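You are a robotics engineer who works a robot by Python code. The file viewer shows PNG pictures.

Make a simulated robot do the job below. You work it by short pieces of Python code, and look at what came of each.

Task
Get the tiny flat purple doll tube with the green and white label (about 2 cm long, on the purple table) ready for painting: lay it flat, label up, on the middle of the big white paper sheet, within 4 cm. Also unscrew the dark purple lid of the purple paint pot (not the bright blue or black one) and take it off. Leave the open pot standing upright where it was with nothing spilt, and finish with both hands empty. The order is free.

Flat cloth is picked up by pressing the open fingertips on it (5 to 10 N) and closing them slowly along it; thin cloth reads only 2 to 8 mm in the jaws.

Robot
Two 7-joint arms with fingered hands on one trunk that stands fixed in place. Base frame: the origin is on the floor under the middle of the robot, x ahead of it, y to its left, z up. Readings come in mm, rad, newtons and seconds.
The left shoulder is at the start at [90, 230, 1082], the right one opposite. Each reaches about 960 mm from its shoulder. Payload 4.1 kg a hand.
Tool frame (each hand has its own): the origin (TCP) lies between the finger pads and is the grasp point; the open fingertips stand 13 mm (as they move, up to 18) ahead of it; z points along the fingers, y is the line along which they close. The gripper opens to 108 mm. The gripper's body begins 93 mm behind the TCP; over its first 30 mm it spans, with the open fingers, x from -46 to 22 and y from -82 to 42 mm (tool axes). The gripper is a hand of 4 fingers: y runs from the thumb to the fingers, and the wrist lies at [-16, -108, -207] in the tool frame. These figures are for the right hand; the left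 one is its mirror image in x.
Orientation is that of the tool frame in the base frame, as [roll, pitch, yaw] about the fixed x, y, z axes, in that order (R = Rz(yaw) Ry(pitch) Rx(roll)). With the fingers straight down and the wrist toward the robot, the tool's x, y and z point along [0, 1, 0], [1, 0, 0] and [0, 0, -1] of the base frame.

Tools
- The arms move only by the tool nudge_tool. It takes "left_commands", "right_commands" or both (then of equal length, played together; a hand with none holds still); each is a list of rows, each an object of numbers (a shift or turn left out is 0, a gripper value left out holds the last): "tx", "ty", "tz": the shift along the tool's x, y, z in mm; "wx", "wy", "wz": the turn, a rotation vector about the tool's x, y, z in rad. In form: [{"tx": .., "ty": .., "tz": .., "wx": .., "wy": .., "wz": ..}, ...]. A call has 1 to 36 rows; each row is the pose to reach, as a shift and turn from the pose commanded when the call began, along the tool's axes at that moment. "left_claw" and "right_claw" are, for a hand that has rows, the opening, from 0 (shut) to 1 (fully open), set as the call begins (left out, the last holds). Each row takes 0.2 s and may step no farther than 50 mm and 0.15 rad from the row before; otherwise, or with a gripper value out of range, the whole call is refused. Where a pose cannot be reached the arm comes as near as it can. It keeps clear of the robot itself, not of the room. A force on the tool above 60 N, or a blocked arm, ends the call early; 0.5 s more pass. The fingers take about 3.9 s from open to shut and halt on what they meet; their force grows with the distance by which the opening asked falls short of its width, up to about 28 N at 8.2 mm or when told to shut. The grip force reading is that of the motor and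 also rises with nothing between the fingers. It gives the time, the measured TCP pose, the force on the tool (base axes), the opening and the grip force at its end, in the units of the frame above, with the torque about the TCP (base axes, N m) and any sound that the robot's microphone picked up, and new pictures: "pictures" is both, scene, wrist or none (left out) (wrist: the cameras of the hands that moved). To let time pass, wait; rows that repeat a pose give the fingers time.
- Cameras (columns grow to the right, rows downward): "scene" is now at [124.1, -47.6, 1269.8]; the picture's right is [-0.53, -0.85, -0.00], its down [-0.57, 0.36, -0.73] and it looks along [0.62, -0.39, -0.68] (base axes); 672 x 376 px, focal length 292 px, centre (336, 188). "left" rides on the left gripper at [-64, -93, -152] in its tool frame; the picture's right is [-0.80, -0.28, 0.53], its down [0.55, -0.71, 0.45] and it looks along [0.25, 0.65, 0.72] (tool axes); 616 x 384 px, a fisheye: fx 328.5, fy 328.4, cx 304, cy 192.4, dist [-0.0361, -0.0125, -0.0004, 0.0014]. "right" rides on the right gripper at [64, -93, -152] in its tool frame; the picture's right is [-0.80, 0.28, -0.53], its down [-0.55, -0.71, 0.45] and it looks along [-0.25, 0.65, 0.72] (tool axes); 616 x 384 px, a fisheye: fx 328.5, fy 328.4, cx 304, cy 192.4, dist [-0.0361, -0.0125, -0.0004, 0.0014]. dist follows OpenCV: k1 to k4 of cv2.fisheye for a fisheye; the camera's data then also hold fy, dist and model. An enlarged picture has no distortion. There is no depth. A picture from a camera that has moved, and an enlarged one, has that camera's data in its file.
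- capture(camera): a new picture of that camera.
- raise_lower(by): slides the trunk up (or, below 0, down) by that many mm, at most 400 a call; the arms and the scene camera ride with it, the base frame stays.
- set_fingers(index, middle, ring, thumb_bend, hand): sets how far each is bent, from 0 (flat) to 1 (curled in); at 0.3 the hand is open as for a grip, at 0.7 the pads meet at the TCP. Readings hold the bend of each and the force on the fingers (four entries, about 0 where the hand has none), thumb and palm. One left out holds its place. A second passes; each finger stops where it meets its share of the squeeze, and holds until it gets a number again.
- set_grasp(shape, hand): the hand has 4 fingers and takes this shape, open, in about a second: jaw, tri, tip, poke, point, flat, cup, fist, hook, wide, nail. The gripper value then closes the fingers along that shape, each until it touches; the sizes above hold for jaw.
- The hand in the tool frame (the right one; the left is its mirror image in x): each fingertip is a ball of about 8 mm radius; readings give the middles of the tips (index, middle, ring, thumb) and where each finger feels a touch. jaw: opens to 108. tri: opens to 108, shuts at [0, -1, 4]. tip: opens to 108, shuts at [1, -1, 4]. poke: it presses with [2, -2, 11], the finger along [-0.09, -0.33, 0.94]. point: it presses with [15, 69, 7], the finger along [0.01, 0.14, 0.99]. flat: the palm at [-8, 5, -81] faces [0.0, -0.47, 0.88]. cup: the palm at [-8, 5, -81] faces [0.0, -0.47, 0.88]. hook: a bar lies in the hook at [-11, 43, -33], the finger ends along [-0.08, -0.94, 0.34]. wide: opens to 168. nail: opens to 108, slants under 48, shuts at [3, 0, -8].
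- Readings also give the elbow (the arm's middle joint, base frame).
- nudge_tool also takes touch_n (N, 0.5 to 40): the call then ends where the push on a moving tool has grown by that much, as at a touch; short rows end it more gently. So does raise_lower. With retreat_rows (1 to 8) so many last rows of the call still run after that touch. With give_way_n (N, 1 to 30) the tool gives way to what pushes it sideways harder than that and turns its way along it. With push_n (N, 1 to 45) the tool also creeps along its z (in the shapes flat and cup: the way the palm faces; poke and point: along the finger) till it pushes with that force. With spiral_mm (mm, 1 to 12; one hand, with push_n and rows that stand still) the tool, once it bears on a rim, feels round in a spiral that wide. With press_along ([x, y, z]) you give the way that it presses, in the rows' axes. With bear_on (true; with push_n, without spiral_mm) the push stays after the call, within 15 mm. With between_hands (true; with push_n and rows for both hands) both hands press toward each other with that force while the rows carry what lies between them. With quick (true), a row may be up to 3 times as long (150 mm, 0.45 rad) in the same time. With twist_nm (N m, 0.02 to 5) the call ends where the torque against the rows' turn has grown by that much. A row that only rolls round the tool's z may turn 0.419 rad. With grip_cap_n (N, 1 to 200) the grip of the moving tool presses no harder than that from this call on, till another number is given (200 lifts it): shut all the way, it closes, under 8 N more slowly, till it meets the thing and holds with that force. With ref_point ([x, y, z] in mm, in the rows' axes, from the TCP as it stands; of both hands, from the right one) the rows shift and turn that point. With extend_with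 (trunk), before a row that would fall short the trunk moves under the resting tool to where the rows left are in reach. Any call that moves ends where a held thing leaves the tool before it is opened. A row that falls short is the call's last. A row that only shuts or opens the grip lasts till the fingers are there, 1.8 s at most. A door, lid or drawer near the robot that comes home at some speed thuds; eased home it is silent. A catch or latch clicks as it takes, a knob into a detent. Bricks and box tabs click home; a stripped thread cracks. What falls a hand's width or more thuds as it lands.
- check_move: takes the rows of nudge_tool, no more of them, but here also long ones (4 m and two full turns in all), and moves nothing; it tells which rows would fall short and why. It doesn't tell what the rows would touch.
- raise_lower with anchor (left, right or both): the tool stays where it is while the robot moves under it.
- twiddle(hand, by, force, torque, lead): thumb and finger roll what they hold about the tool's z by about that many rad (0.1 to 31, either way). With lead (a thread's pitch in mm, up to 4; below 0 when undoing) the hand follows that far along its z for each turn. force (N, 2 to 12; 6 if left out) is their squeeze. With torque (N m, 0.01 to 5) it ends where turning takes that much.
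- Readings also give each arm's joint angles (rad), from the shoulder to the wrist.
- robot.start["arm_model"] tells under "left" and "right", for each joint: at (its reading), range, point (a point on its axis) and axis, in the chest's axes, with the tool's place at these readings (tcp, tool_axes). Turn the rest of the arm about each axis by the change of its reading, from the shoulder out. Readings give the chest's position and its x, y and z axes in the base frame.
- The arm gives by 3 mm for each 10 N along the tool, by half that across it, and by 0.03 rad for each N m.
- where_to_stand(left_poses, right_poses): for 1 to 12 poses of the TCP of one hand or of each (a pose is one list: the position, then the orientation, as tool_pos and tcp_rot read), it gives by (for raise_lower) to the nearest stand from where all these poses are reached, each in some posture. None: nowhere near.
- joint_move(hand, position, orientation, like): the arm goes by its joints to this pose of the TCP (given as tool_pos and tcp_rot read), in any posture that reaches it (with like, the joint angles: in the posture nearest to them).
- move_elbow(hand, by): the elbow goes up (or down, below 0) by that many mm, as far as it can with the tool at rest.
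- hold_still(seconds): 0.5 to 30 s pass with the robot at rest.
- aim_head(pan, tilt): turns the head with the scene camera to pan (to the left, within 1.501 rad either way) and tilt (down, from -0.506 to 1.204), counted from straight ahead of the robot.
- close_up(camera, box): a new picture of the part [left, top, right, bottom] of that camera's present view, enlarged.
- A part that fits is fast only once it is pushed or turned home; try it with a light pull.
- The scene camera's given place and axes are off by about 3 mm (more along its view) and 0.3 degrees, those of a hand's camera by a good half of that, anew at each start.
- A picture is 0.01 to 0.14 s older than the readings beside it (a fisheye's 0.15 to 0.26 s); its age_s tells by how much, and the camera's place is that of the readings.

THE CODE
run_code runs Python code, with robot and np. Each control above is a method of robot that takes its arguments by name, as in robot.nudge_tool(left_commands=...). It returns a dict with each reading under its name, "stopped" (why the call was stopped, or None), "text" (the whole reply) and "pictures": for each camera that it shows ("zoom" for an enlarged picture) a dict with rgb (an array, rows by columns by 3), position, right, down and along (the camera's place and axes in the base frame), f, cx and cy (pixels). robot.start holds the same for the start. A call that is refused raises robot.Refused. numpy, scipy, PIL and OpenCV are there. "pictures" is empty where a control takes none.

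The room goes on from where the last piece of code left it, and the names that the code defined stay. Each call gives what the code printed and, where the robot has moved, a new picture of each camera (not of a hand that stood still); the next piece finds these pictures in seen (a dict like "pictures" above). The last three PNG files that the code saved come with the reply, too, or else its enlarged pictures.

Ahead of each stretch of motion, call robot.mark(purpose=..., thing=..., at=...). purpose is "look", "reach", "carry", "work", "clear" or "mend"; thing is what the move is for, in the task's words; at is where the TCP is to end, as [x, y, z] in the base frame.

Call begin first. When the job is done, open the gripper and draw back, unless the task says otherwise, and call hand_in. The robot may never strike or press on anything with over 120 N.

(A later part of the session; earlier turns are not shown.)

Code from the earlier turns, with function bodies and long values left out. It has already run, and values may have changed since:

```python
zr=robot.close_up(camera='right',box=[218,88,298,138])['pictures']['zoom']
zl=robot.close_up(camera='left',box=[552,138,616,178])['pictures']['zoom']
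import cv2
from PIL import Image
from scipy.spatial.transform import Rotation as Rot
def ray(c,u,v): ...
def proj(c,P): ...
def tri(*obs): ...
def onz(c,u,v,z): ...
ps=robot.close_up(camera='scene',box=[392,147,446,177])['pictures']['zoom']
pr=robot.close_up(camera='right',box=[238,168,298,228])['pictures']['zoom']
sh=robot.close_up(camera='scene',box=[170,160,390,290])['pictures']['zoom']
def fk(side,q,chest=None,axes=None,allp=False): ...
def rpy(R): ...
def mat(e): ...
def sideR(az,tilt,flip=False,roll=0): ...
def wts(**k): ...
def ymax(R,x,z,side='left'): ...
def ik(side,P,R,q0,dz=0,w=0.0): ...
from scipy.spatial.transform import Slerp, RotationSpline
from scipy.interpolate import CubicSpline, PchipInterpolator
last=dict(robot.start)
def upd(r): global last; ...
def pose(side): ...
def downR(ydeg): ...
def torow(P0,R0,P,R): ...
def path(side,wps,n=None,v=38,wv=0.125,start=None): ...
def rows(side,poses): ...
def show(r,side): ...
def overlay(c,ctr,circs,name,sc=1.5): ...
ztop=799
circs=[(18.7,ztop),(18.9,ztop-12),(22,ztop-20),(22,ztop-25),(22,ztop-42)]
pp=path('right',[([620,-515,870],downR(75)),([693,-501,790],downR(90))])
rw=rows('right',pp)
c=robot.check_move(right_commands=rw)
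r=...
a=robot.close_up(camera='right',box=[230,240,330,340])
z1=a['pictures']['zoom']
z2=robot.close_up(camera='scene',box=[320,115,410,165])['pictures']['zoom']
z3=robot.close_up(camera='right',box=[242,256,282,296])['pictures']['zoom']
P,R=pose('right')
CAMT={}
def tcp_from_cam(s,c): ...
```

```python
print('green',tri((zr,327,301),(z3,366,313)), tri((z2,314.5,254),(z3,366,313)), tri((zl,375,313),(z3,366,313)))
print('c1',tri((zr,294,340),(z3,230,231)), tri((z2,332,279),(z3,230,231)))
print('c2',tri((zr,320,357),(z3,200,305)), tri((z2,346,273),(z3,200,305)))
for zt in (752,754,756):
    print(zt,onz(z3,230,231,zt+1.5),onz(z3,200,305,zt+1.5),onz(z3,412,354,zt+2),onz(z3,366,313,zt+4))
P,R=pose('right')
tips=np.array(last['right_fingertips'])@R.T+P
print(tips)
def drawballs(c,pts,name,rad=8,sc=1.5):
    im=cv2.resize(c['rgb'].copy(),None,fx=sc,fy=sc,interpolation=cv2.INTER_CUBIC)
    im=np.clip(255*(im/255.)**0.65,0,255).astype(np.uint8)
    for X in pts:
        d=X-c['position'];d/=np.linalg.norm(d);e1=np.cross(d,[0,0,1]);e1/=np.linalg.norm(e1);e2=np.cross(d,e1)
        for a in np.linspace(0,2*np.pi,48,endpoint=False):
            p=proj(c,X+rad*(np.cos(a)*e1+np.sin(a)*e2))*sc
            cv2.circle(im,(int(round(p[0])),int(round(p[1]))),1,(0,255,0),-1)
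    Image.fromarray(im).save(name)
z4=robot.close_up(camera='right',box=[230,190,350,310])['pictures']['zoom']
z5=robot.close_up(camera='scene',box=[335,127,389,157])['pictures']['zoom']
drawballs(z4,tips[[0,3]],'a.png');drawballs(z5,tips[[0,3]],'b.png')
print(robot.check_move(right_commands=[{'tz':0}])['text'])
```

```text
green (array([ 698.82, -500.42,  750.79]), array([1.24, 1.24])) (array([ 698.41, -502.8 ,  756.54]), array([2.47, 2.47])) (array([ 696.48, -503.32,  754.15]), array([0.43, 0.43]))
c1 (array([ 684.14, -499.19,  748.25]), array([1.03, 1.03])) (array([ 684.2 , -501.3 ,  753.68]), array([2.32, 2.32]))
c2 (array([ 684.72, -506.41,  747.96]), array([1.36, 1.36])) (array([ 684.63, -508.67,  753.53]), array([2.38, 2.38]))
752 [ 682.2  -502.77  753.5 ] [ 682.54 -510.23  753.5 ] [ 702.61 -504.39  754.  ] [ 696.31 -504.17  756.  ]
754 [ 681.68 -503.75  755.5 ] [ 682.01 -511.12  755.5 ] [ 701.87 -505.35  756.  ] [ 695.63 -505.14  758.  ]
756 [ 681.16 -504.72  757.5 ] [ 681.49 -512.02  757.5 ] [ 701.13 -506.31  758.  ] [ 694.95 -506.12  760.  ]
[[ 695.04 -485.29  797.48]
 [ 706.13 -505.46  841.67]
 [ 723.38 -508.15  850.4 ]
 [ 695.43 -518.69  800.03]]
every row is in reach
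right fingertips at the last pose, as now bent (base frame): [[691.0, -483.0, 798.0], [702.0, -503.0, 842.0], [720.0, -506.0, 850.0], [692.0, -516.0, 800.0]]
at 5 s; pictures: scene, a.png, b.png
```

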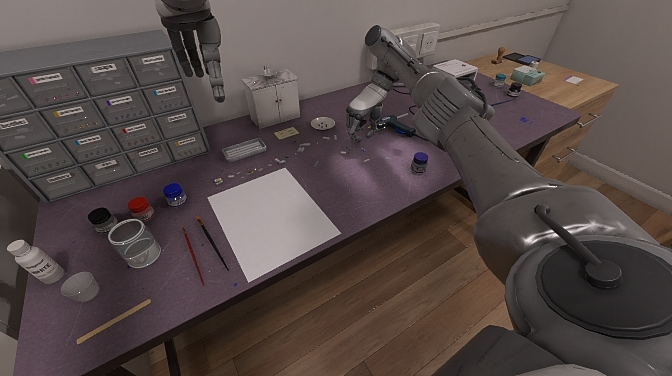

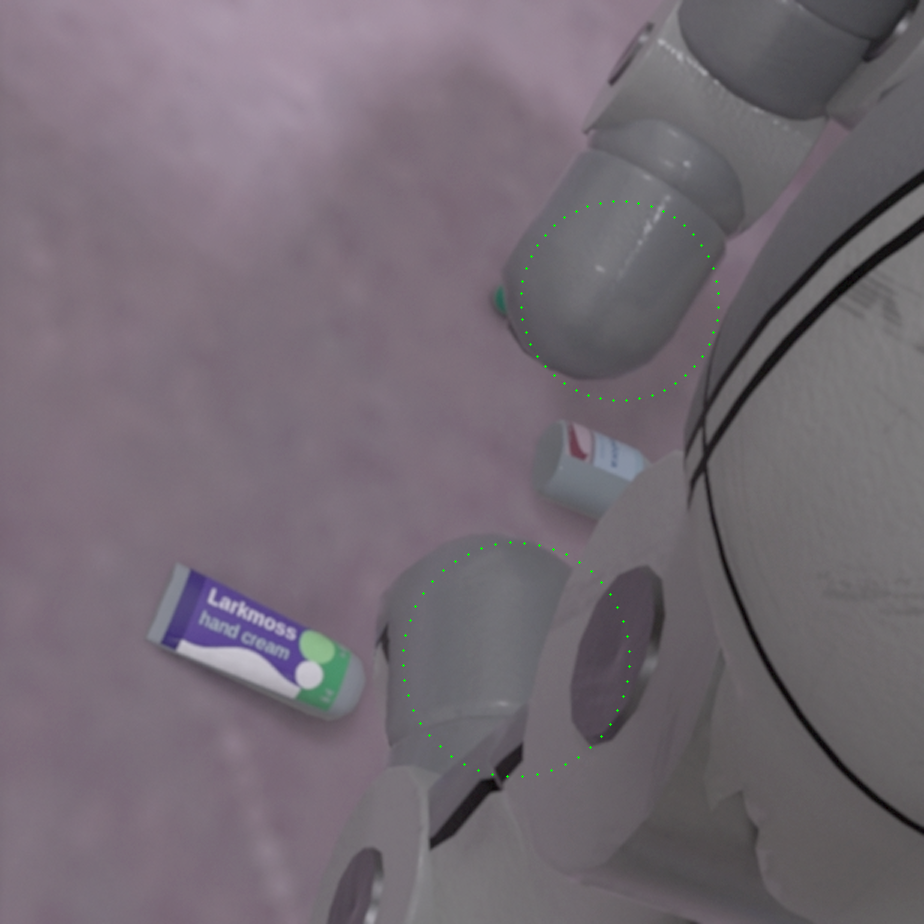

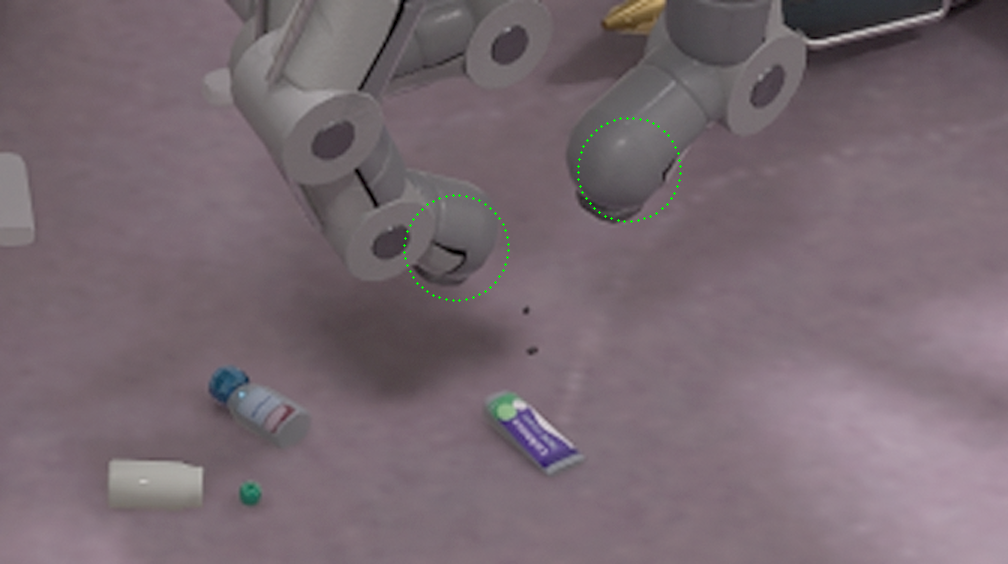

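```python
g=tri((z4,(317+20)/1.5,(647+15)/1.5),(z5,(507+8)/1.5,(409+8)/1.5))
print('green rel',g)
h=g[0][2]
cr=(onz(z4,(177+20)/1.5,(564+15)/1.5,h-2.7)+onz(z4,(147+20)/1.5,(636+15)/1.5,h-2.7))/2
hd=onz(z4,(363+20)/1.5,(690+15)/1.5,h-2)
print(cr,hd)
tg=cr*0.42+hd*0.58
P,R=pose('right')
mid=tips[[0,3]].mean(0)
d=tg-mid;print(tg,d)
if np.linalg.norm(d[:2])<6:
    T=np.array([P[0]+d[0],P[1]+d[1],764])
    rw=rows('right',[(P+(T-P)*k,R) for k in (0.25,0.6,0.87,1,1)])
    r=upd(robot.nudge_tool(right_commands=rw));show(r,'right')
    z4=robot.close_up(camera='right',box=[240,200,350,310])['pictures']['zoom']
    z5=robot.close_up(camera='scene',box=[335,132,389,162])['pictures']['zoom']
```

```text
green rel (array([ 699.44, -503.72,  755.47]), array([0.72, 0.72]))
[ 684.74 -506.39  752.77] [ 705.05 -504.56  753.47]
[ 696.52 -505.33  753.17] [  1.28  -3.33 -45.58]
t 7.4 stopped None
  right_tool_pos [697.0, -504.5, 763.3]
  right_tcp_rot [-3.14, 0.003, -3.138]
  right_contact_force [-0.6, -0.8, 0.6]
  right_torque [-0.03, -0.03, 0.02]
  right_width 16.1
  right_gripper_force 0.1
  right_shape nail
  right_bend [0.71, 0.93, 0.95, 0.29]
  right_finger forces [0.0, 0.0, 0.1, 0.0, 0.1, 0.0]
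  right_fingertips [[1.0, 16.3, -6.8], [-9.8, -4.0, -51.0], [-27.0, -6.8, -59.8], [0.8, -17.1, -9.3]]
  right_joint angles [1.19, 0.815, -0.536, 0.354, 1.592, -1.782, -1.813]
  right_elbow [419.3, -430.4, 1020.0]
  right joints allow a turn about the tool's z of [0.0, 0.0]
  chest position [4.8, -2.7, 1052.4]
at 7 s; pictures: scene, right, 382_zoom.png, 383_zoom.png
```

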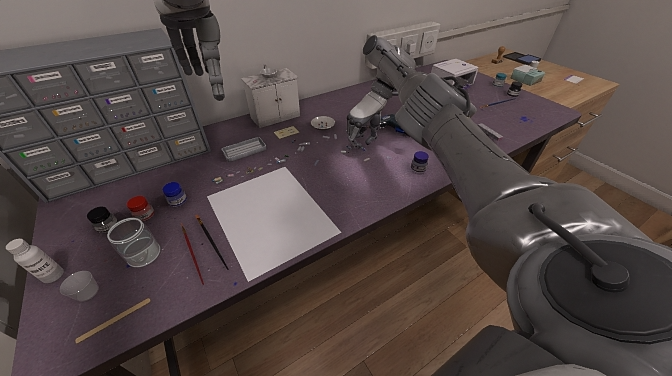

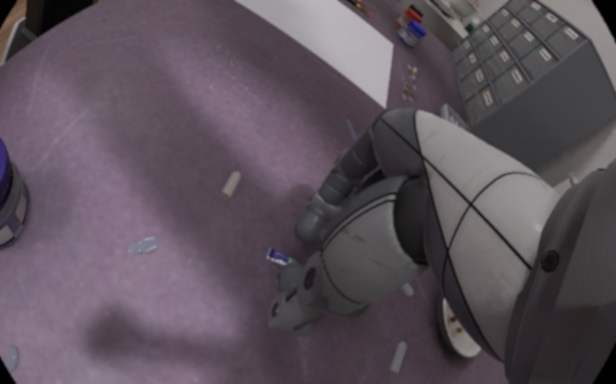

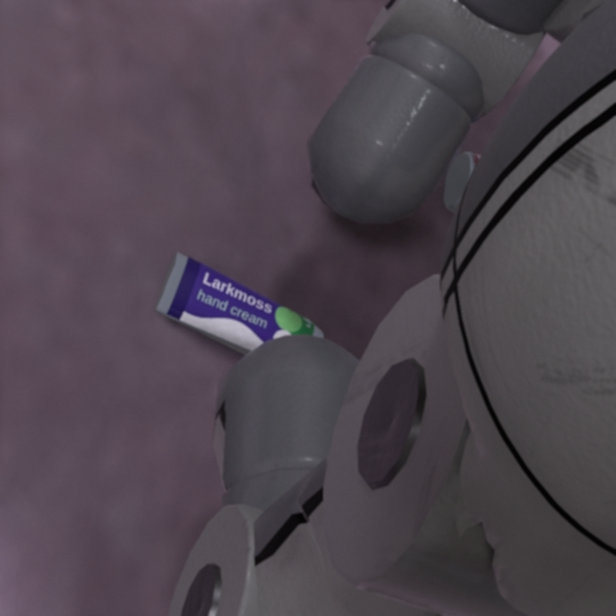

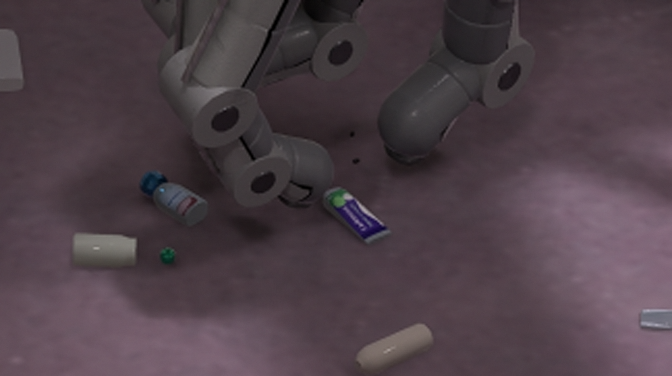

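```python
P,R=pose('right')
tips=np.array(last['right_fingertips'])@R.T+P
g=tri((z4,288+20/1.5*1.09,319+15/1.5*1.09),(z5,338+8/1.5,202+8/1.5))
print(g,tips[[0,3]].mean(0))
print(tri((z4,288,319),(z3,366,313)))
for dz in (10,14,18,24):
    print(dz,robot.check_move(right_commands=[{'tz':dz}])['text'])
```

```text
(array([ 699.36, -502.98,  755.36]), array([0.42, 0.42])) [ 696.08 -504.89  771.35]
(array([ 693.92, -507.51,  762.92]), array([0.05, 0.05]))
10 right hand would fall short: row 1 (row 1: the arm is stretched; short by 10.0 mm and 0.0 rad; the last pose is in reach with the trunk moved by -50.0 mm; with extend_with the robot looks for a place from which the rows are in reach)
right fingertips at the last pose, as now bent (base frame): [[692.0, -487.0, 761.0], [703.0, -507.0, 805.0], [721.0, -510.0, 813.0], [693.0, -520.0, 763.0]]
14 right hand would fall short: row 1 (row 1: the arm is stretched; short by 14.0 mm and 0.0 rad; the last pose is in reach with the trunk moved by -50.0 mm; with extend_with the robot looks for a place from which the rows are in reach)
right fingertips at the last pose, as now bent (base frame): [[692.0, -487.0, 757.0], [703.0, -507.0, 801.0], [721.0, -510.0, 809.0], [693.0, -520.0, 759.0]]
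18 right hand would fall short: row 1 (row 1: the arm is stretched; short by 18.0 mm and 0.0 rad; the last pose is in reach with the trunk moved by -50.0 mm; with extend_with the robot looks for a place from which the rows are in reach)
right fingertips at the last pose, as now bent (base frame): [[692.0, -487.0, 753.0], [703.0, -507.0, 797.0], [721.0, -510.0, 805.0], [693.0, -520.0, 755.0]]
24 right hand would fall short: row 1 (row 1: the arm is stretched; short by 24.0 mm and 0.0 rad; the last pose is in reach with the trunk moved by -50.0 mm; with extend_with the robot looks for a place from which the rows are in reach)
right fingertips at the last pose, as now bent (base frame): [[692.0, -487.0, 747.0], [703.0, -507.0, 791.0], [721.0, -510.0, 799.0], [693.0, -520.0, 749.0]]
at 7 s; pictures: scene
```

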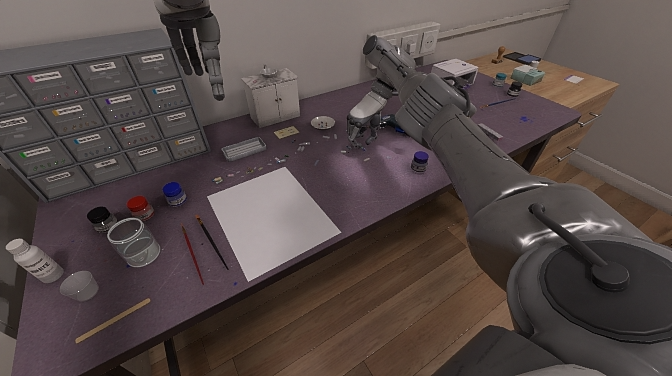

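```python
r=upd(robot.raise_lower(by=-70,anchor='both'))
print(r['text'])
z4=robot.close_up(camera='right',box=[240,200,350,310])['pictures']['zoom']
sc=robot.capture(camera='scene')['pictures']['scene']
def zoom_at(cam,X,w):
    c=robot.capture(camera=cam)['pictures'][cam];u,v=proj(c,X)
    H,W=c['rgb'].shape[:2]
    h=w*376/672 if cam=='scene' else w
    u=np.clip(u,w/2,W-w/2);v=np.clip(v,h/2,H-h/2)
    return robot.close_up(camera=cam,box=[int(u-w/2),int(v-h/2),int(u+w/2),int(v+h/2)])['pictures']['zoom']
z5=zoom_at('scene',[697,-504,760],54)
```

```text
t: 7.8
left_tool_pos: [661.2, -133.8, 1056.4]
left_tcp_rot: [-3.14, -0.003, 1.572]
left_contact_force: [-0.9, 0.7, -0.1]
left_torque: [-0.02, 0.0, 0.0]
left_width: 107.6
left_gripper_force: 0.0
left_shape: jaw
left_bend: [0.3, 0.3, 0.3, 0.3]
left_finger forces: [0.0, 0.0, 0.0, 0.0, 0.0, 0.1]
left_fingertips: [[-8.5, 61.1, 3.7], [9.9, 61.6, 4.7], [27.9, 61.9, 0.0], [6.4, -61.3, 2.1]]
left_joint angles: [1.962, 0.414, -1.276, 1.129, -1.798, 1.484, -2.0]
left_elbow: [442.4, 194.3, 1229.2]
right_tool_pos: [697.0, -504.5, 763.3]
right_tcp_rot: [-3.14, 0.003, -3.138]
right_contact_force: [-0.6, 0.0, -0.3]
right_torque: [0.0, 0.0, -0.01]
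right_width: 16.1
right_gripper_force: 0.1
right_shape: nail
right_bend: [0.71, 0.93, 0.95, 0.29]
right_finger forces: [0.0, 0.0, 0.1, 0.0, 0.0, 0.0]
right_fingertips: [[1.0, 16.3, -6.8], [-9.8, -4.0, -51.0], [-27.0, -6.8, -59.8], [0.8, -17.1, -9.3]]
right_joint angles: [1.19, 0.815, -0.534, 0.354, 1.59, -1.784, -1.813]
right_elbow: [419.3, -430.4, 1020.0]
right hand out of reach, approached as far as the arm can: row 1
trunk travel left (down, up): [-560.0, 380.0]
chest position: [4.8, -2.7, 1052.4]
chest axes: [[1.0, 0.0, -0.0051], [0.0, 1.0, 0.0021], [0.0051, -0.0021, 1.0]]
head pan, tilt: [-0.562, 0.742]
at 8 s; pictures: scene, 391_zoom.png, 394_zoom.png
```

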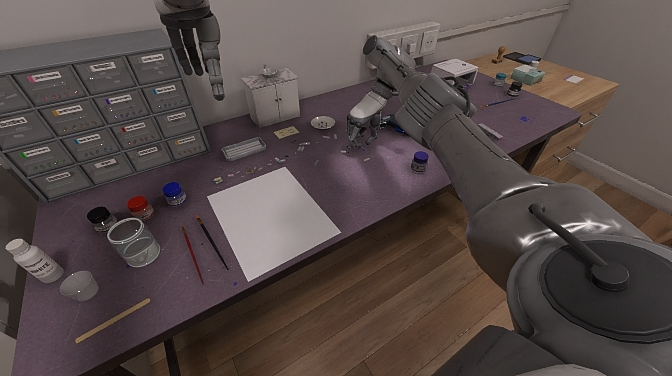

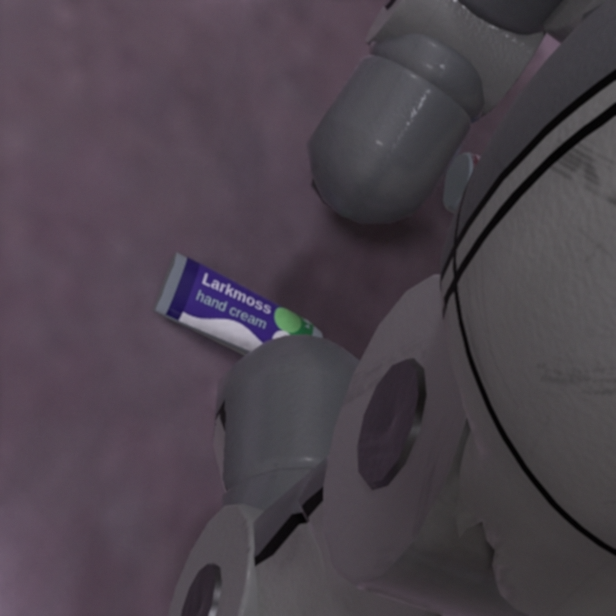

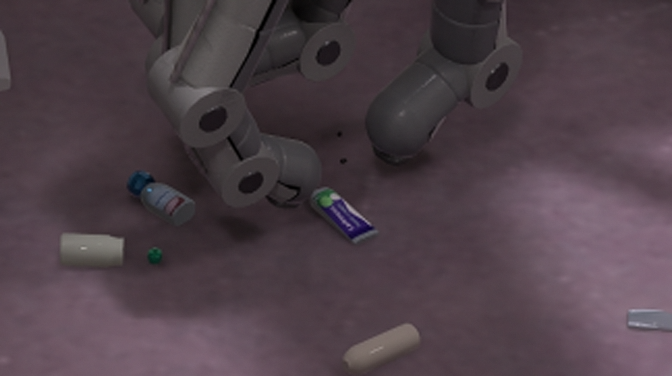

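```python
for rw in ([{'tz':0}],[{'tz':-3}],[{'tz':-10}],[{'tz':-25}],[{'tz':-50}],[{'wy':-0.05}],[{'wy':-0.05},{'wy':-0.05,'tz':16}],[{'wz':0.1}],[{'wz':0.1},{'wz':0.1,'tz':16}]):
    print(rw,robot.check_move(right_commands=rw)['text'].split('\n')[0])
```

```text
[{'tz': 0}] every row is in reach
[{'tz': -3}] every row is in reach
[{'tz': -10}] every row is in reach
[{'tz': -25}] every row is in reach
[{'tz': -50}] every row is in reach
[{'wy': -0.05}] every row is in reach
[{'wy': -0.05}, {'wy': -0.05, 'tz': 16}] every row is in reach
[{'wz': 0.1}] every row is in reach
[{'wz': 0.1}, {'wz': 0.1, 'tz': 16}] every row is in reach
at 8 s; pictures: scene
```

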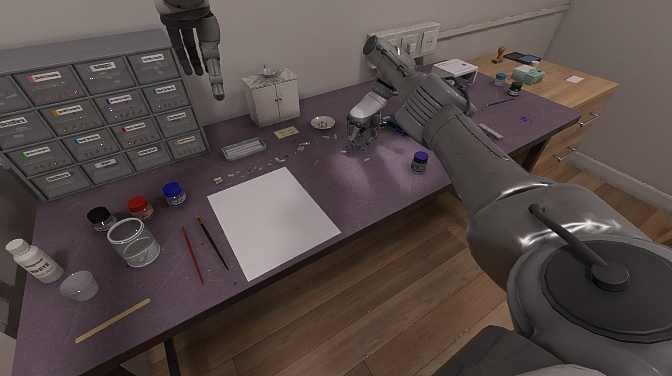

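```python
rw=[{'wy':-0.02,'tz':0.5},{'wy':-0.045,'tz':2},{'wy':-0.06,'tz':4}]+[{'wy':-0.06,'tz':z} for z in (6,7.5,9,10,11,12,13,14,15,16,17,18)]
c=robot.check_move(right_commands=rw)['text'];print(c)
if 'every row' in c:
    r=upd(robot.nudge_tool(right_commands=rw,touch_n=2.5));show(r,'right')
    z4=robot.close_up(camera='right',box=[240,200,350,310])['pictures']['zoom']
    z5=zoom_at('scene',[697,-504,760],54)
```

```text
every row is in reach
right fingertips at the last pose, as now bent (base frame): [[690.0, -486.0, 753.0], [698.0, -506.0, 798.0], [716.0, -509.0, 807.0], [691.0, -519.0, 755.0]]
t 10.6 stopped stopped in row 11 (right hand): the force on the tool changed by as much as was asked; the commanded pose now lies on the row's line, as far along as the tool got
  right_tool_pos [694.7, -502.7, 750.7]
  right_tcp_rot [-3.14, 0.06, -3.14]
  right_contact_force [0.0, -0.1, 0.2]
  right_torque [-0.01, 0.01, -0.01]
  right_width 17.6
  right_gripper_force 0.0
  right_shape nail
  right_bend [0.71, 0.93, 0.95, 0.29]
  right_finger forces [0.0, 0.0, 0.0, 0.0, 0.1, 0.0]
  right_fingertips [[2.0, 17.0, -7.5], [-9.8, -4.0, -51.0], [-27.0, -6.8, -59.8], [0.8, -17.1, -9.3]]
  right_joint angles [1.002, 0.897, -0.447, 0.709, 1.641, -1.719, -1.67]
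  right_elbow [375.1, -476.6, 976.1]
  right joints allow a turn about the tool's z of [3.316, 0.0]
  chest position [5.3, -2.9, 1052.7]
  stopped in row 11 (right hand) the force on the tool changed by as much as was asked; the commanded pose now lies on the row's line, as far along as the tool got
at 11 s; pictures: scene, right, 408_zoom.png, 410_zoom.png
```

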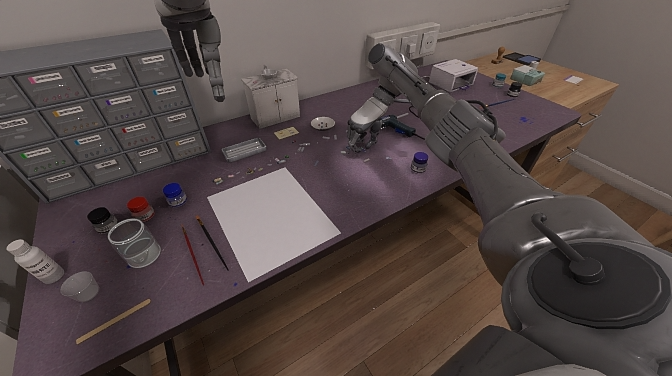

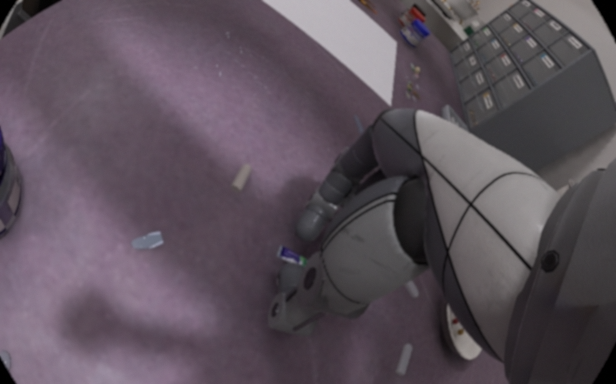

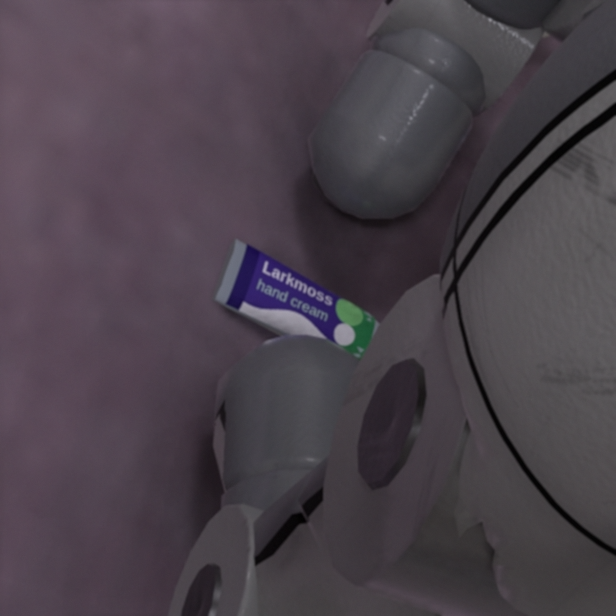

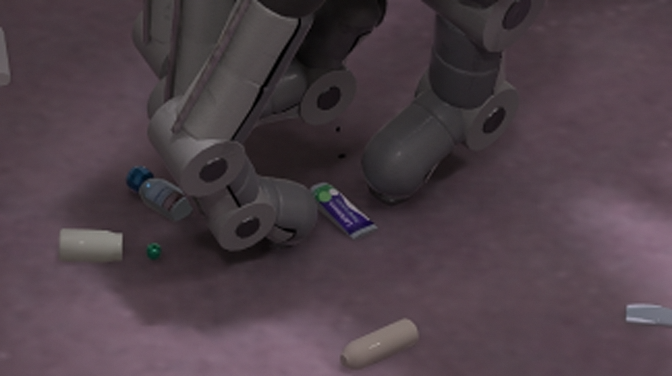

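```python
r=upd(robot.nudge_tool(right_commands=[{'tz':0}]*3,push_n=3));show(r,'right')
r=upd(robot.nudge_tool(right_commands=[{'tz':0}]*6,push_n=3,grip_cap_n=5,right_claw=0));show(r,'right')
z4=robot.close_up(camera='right',box=[240,200,350,310])['pictures']['zoom']
z5=zoom_at('scene',[697,-504,760],54)
```

```text
t 11.4 stopped None
  right_tool_pos [694.7, -502.7, 750.2]
  right_tcp_rot [-3.14, 0.063, -3.14]
  right_contact_force [1.7, 0.4, 3.1]
  right_mean force [0.46, 0.63, 2.0]
  right_torque [0.05, 0.01, -0.01]
  right_width 18.1
  right_gripper_force 0.1
  right_shape nail
  right_bend [0.71, 0.93, 0.95, 0.29]
  right_finger forces [2.6, 0.0, 0.1, 0.1, 0.4, 0.0]
  right_fingertips [[2.0, 17.0, -7.5], [-9.8, -4.0, -51.0], [-27.0, -6.8, -59.8], [0.8, -17.1, -9.3]]
  right_touch [[5.2, 14.0, 1.4], None, None, [6.0, -13.5, 1.3]]
  right_joint angles [1.004, 0.895, -0.447, 0.702, 1.639, -1.719, -1.676]
  right_elbow [377.6, -474.3, 976.8]
  right joints allow a turn about the tool's z of [3.316, 0.0]
  chest position [5.0, -2.6, 1052.8]
t 13.4 stopped None
  right_tool_pos [695.1, -503.1, 750.2]
  right_tcp_rot [-3.14, 0.063, -3.14]
  right_contact_force [0.5, 0.6, 3.7]
  right_mean force [0.15, 0.3, 2.98]
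  right_torque [0.01, 0.01, 0.0]
  right_width 0.1
  right_gripper_force 5.2
  right_shape nail
  right_bend [0.73, 0.98, 1.0, 0.28]
  right_finger forces [7.6, 0.1, 0.0, 0.1, 6.3, 0.0]
  right_fingertips [[2.5, 9.7, -8.2], [-8.5, -4.2, -58.6], [-26.7, -6.8, -67.4], [2.2, -6.8, -8.1]]
  right_touch [[2.0, 4.8, 0.8], None, None, [1.3, -1.6, -1.0]]
  right_joint angles [1.007, 0.894, -0.449, 0.696, 1.637, -1.719, -1.677]
  right_elbow [378.9, -475.3, 981.2]
  right joints allow a turn about the tool's z of [3.316, 0.0]
  chest position [5.1, -2.7, 1052.8]
at 13 s; pictures: scene, right, 414_zoom.png, 416_zoom.png
```

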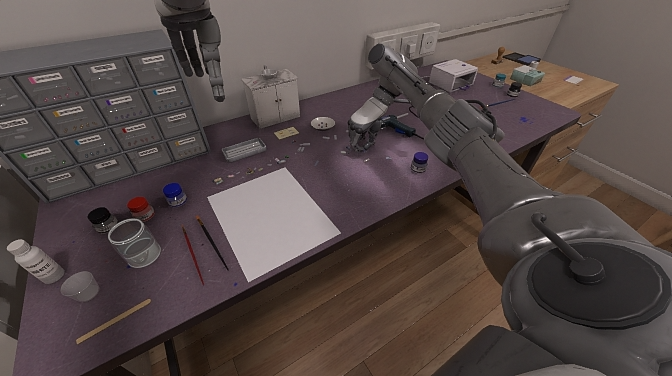

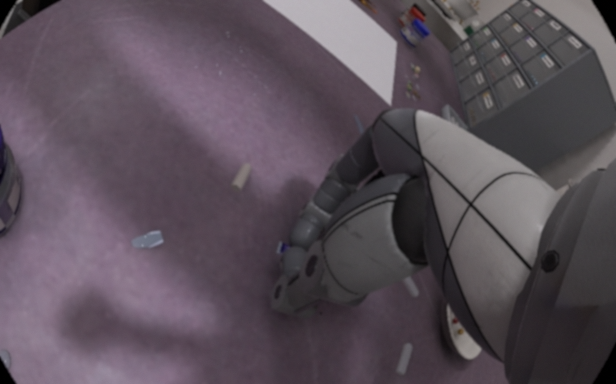

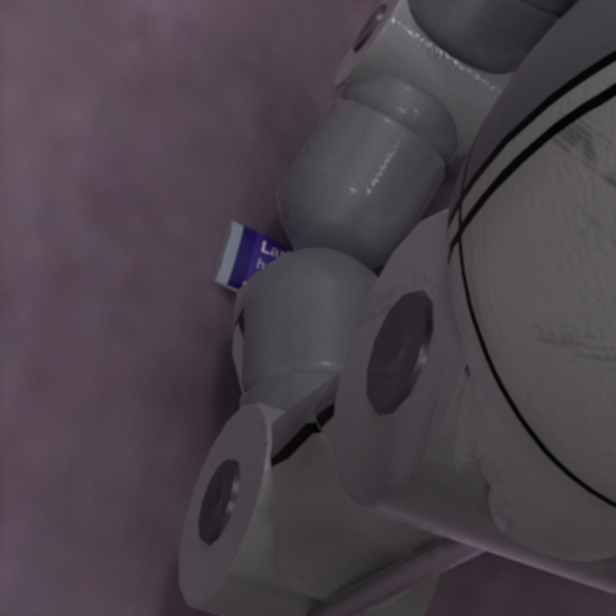

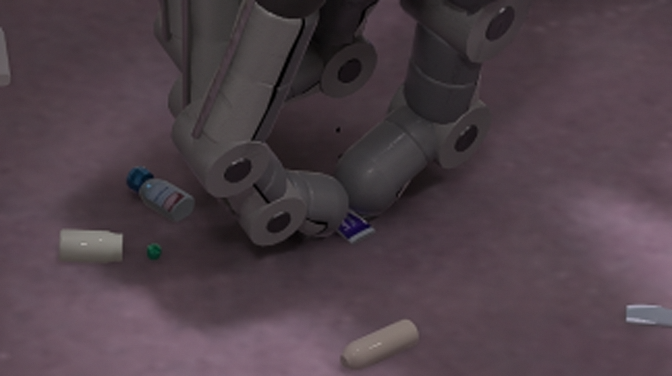

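```python
robot.mark(purpose='carry',thing='tiny flat purple doll tube',at=[603,-166,751])
P,R=pose('right');Rgrip=R.copy()
r=upd(robot.nudge_tool(right_commands=rows('right',[(P+[0,0,h],R) for h in (4,11,19,27,35)])));show(r,'right')
z4=robot.close_up(camera='right',box=[240,200,350,310])['pictures']['zoom']
z5=zoom_at('scene',[697,-504,775],54)
```

```text
t 15.5 stopped None
  right_tool_pos [692.1, -502.0, 785.6]
  right_tcp_rot [-3.138, 0.063, -3.14]
  right_contact_force [0.2, -0.3, -0.3]
  right_torque [0.02, 0.02, 0.02]
  right_width 0.1
  right_gripper_force 5.2
  right_shape nail
  right_bend [0.73, 0.99, 1.0, 0.28]
  right_finger forces [4.1, 0.1, 0.0, 0.0, 4.0, 0.0]
  right_fingertips [[2.5, 9.7, -8.2], [-8.3, -2.6, -60.8], [-27.2, -5.3, -69.0], [1.7, -7.4, -8.7]]
  right_touch [[-2.4, 5.4, -0.7], None, None, [-1.0, -2.0, -0.9]]
  right_joint angles [0.995, 0.941, -0.419, 0.812, 1.66, -1.756, -1.587]
  right_elbow [365.4, -490.4, 985.2]
  right joints allow a turn about the tool's z of [3.142, -0.175]
  chest position [5.2, -3.1, 1052.8]
at 16 s; pictures: scene, right, 419_zoom.png, 421_zoom.png
```

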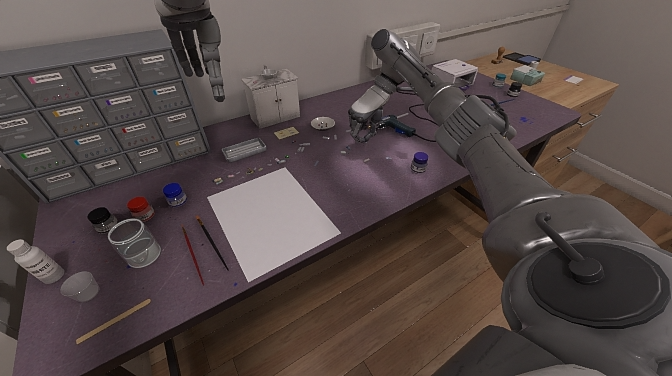

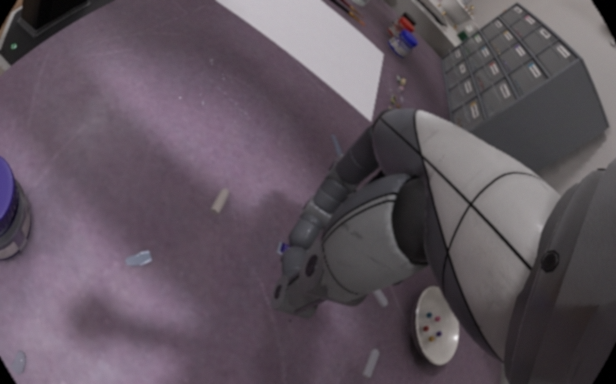

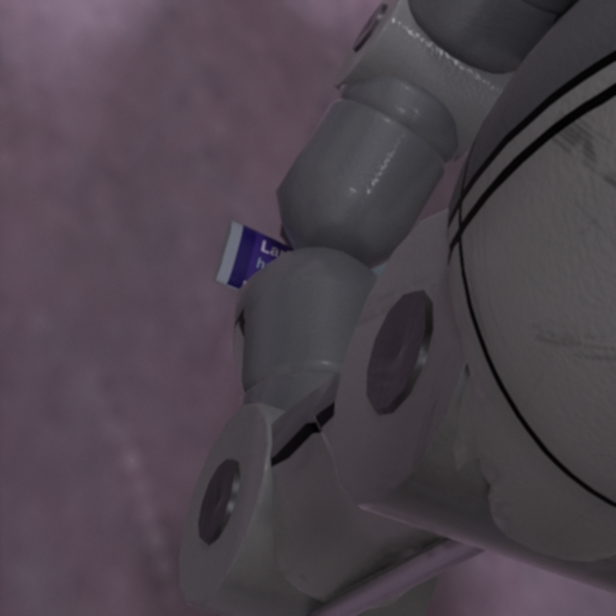

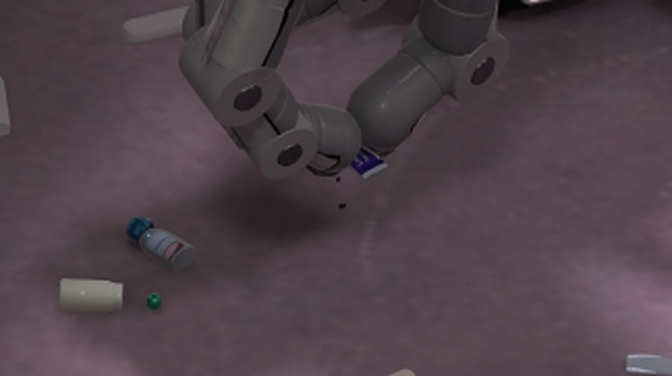

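```python
C=[onz(sh,*p,752) for p in [(125,108),(350,22),(511,211),(244,353)]];print(np.mean(C,0))
P,R=pose('right')
pp=path('right',[([625,-245,786],R),([603,-165,759],R)],v=30)
rw=rows('right',pp);print(len(rw))
c=robot.check_move(right_commands=rw)['text'];print(c)
if 'every row' in c:
    r=upd(robot.nudge_tool(right_commands=rw));show(r,'right')
    if r['stopped'] is None and r['right_finger forces'][0]>2:
        P,R=pose('right')
        hs=np.r_[2,4,np.arange(5,15,1.)]
        r=upd(robot.nudge_tool(right_commands=rows('right',[(P-[0,0,h],R) for h in hs]),touch_n=2));show(r,'right')
    z4=robot.close_up(camera='right',box=[240,200,350,310])['pictures']['zoom']
    z5=zoom_at('scene',[603,-165,760],64)
```

```text
[ 605.54 -164.3   752.  ]
15
every row is in reach
right fingertips at the last pose, as now bent (base frame): [[601.0, -155.0, 767.0], [609.0, -167.0, 821.0], [628.0, -169.0, 830.0], [602.0, -171.0, 767.0]]
t 19.5 stopped None
  right_tool_pos [604.3, -164.8, 759.1]
  right_tcp_rot [-3.14, 0.063, 3.141]
  right_contact_force [0.4, 0.1, -0.3]
  right_torque [-0.01, -0.01, -0.02]
  right_width 0.1
  right_gripper_force 3.0
  right_shape nail
  right_bend [0.74, 0.97, 0.99, 0.29]
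  right_finger forces [0.0, 0.1, 0.0, 0.1, 0.0, 0.0]
  right_fingertips [[3.3, 7.9, -7.4], [-9.6, -3.6, -58.4], [-26.7, -5.7, -66.3], [2.5, -5.9, -9.1]]
  right_joint angles [0.726, 0.784, -0.541, 1.892, 1.471, -1.41, -0.651]
  right_elbow [335.0, -466.3, 875.9]
  right joints allow a turn about the tool's z of [2.094, -2.793]
  chest position [4.4, -0.5, 1053.2]
  heard thud
at 20 s; pictures: scene, right, 425_zoom.png, 427_zoom.png
```

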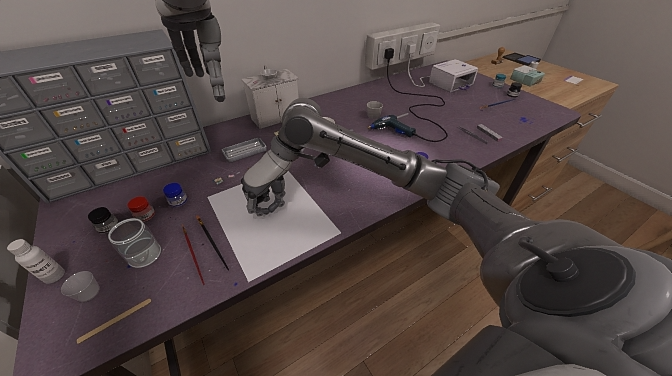

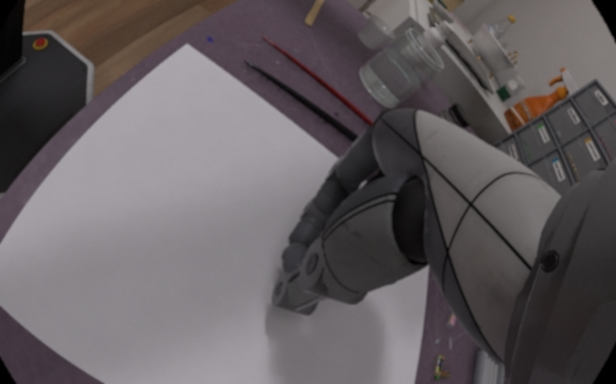

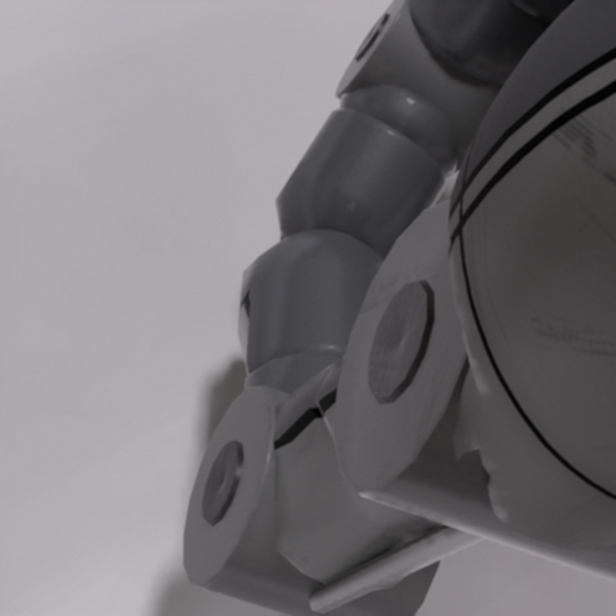

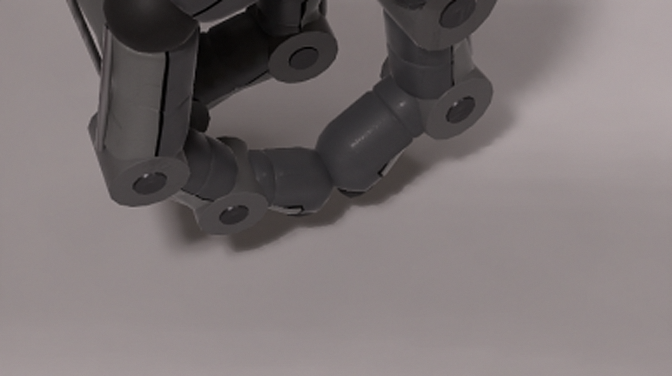

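```python
print(r['text'])
L=robot.capture(camera='left')['pictures']['left']
Image.fromarray(cv2.resize(L['rgb'],None,fx=2,fy=2)).save('a.png')
l1=robot.close_up(camera='left',box=[466,110,616,260])['pictures']['zoom']
Image.fromarray(l1['rgb']).save('b.png')
s1=robot.close_up(camera='scene',box=[270,110,430,215])['pictures']['zoom']
Image.fromarray(s1['rgb']).save('c.png')
```

```text
t: 19.5
left_tool_pos: [661.2, -133.7, 1056.4]
left_tcp_rot: [-3.14, -0.003, 1.572]
left_contact_force: [-0.1, -0.1, -0.1]
left_torque: [0.03, 0.01, 0.01]
left_width: 107.6
left_gripper_force: 0.1
left_shape: jaw
left_bend: [0.3, 0.3, 0.3, 0.3]
left_finger forces: [0.0, 0.1, 0.0, 0.0, 0.0, 0.0]
left_fingertips: [[-8.5, 61.1, 3.7], [9.9, 61.6, 4.7], [27.9, 61.9, 0.0], [6.4, -61.3, 2.1]]
left_joint angles: [1.96, 0.41, -1.278, 1.129, -1.799, 1.482, -1.998]
left_elbow: [440.8, 196.2, 1230.5]
right_tool_pos: [604.3, -164.8, 759.1]
right_tcp_rot: [-3.14, 0.063, 3.141]
right_contact_force: [0.4, 0.1, -0.3]
right_torque: [-0.01, -0.01, -0.02]
right_width: 0.1
right_gripper_force: 3.0
right_shape: nail
right_bend: [0.74, 0.97, 0.99, 0.29]
right_finger forces: [0.0, 0.1, 0.0, 0.1, 0.0, 0.0]
right_fingertips: [[3.3, 7.9, -7.4], [-9.6, -3.6, -58.4], [-26.7, -5.7, -66.3], [2.5, -5.9, -9.1]]
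right_joint angles: [0.726, 0.784, -0.541, 1.892, 1.471, -1.41, -0.651]
right_elbow: [335.0, -466.3, 875.9]
right joints allow a turn about the tool's z of: [2.094, -2.793]
trunk travel left (down, up): [-560.0, 380.0]
chest position: [4.4, -0.5, 1053.2]
chest axes: [[1.0, 0.0, -0.0046], [0.0, 1.0, 0.0015], [0.0046, -0.0015, 1.0]]
head pan, tilt: [-0.562, 0.742]
heard: thud
at 20 s; pictures: a.png, b.png, c.png
```

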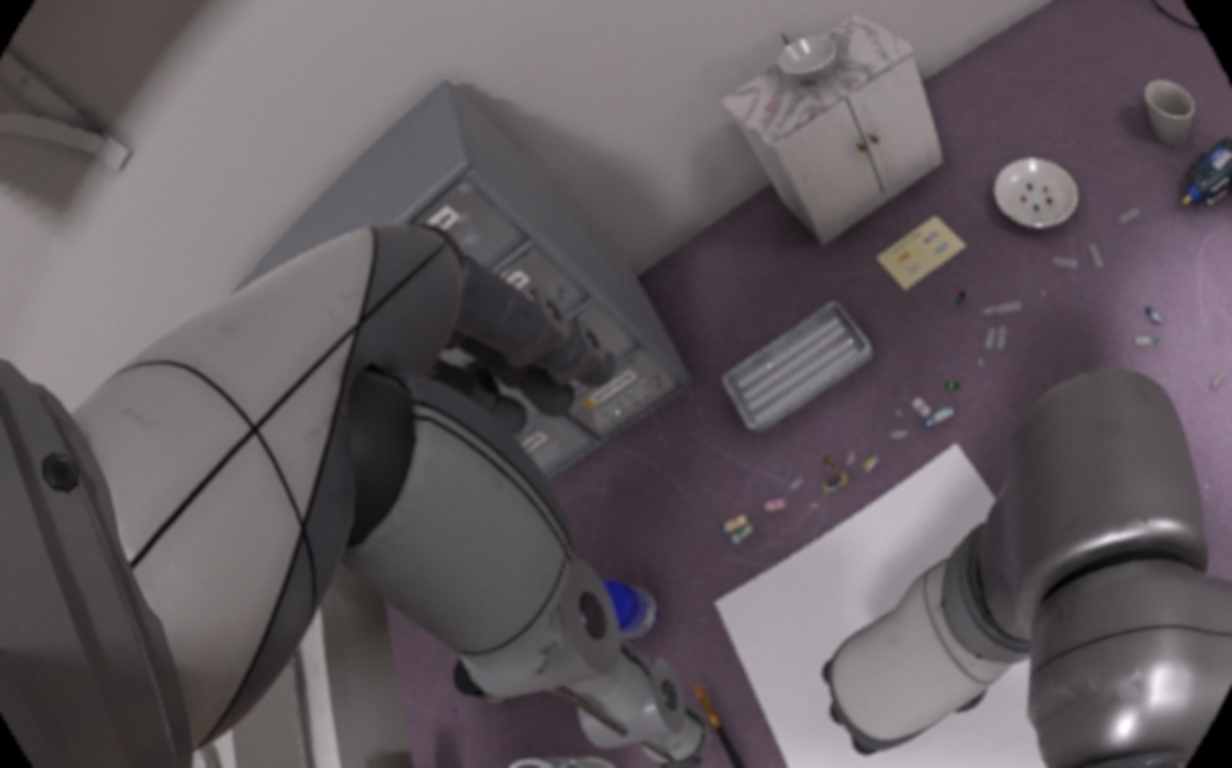

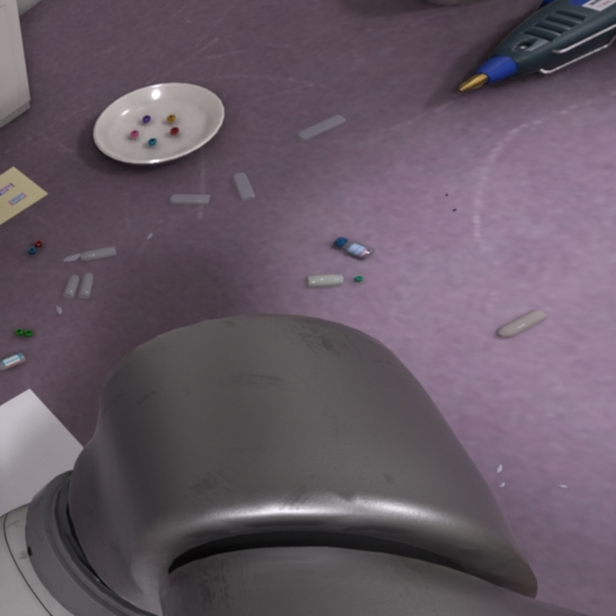

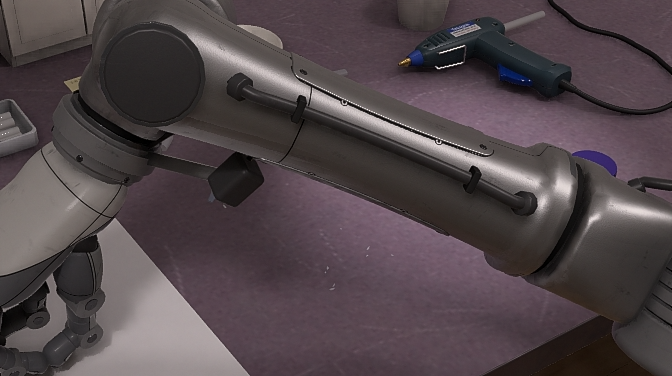

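```python
def mosaic(x0,y0,nx,ny,w=168,h=94,name='a.png',gam=0.75):
    rowsim=[];cams={}
    for j in range(ny):
        rr=[]
        for i in range(nx):
            c=robot.close_up(camera='scene',box=[x0+i*w,y0+j*h,x0+(i+1)*w,y0+(j+1)*h])['pictures']['zoom'];cams[i,j]=c;rr.append(c['rgb'])
        rowsim.append(np.hstack(rr))
    im=np.vstack(rowsim)
    Image.fromarray(np.clip(255*(im/255.)**gam,0,255).astype(np.uint8)).save(name)
    c=dict(cams[0,0]);c['rgb']=im
    return c
m1=mosaic(20,130,2,2,name='a.png')
m2=mosaic(290,50,2,2,name='b.png')
m3=mosaic(200,188,2,2,name='c.png')
```

```text
at 20 s; pictures: a.png, b.png, c.png
```

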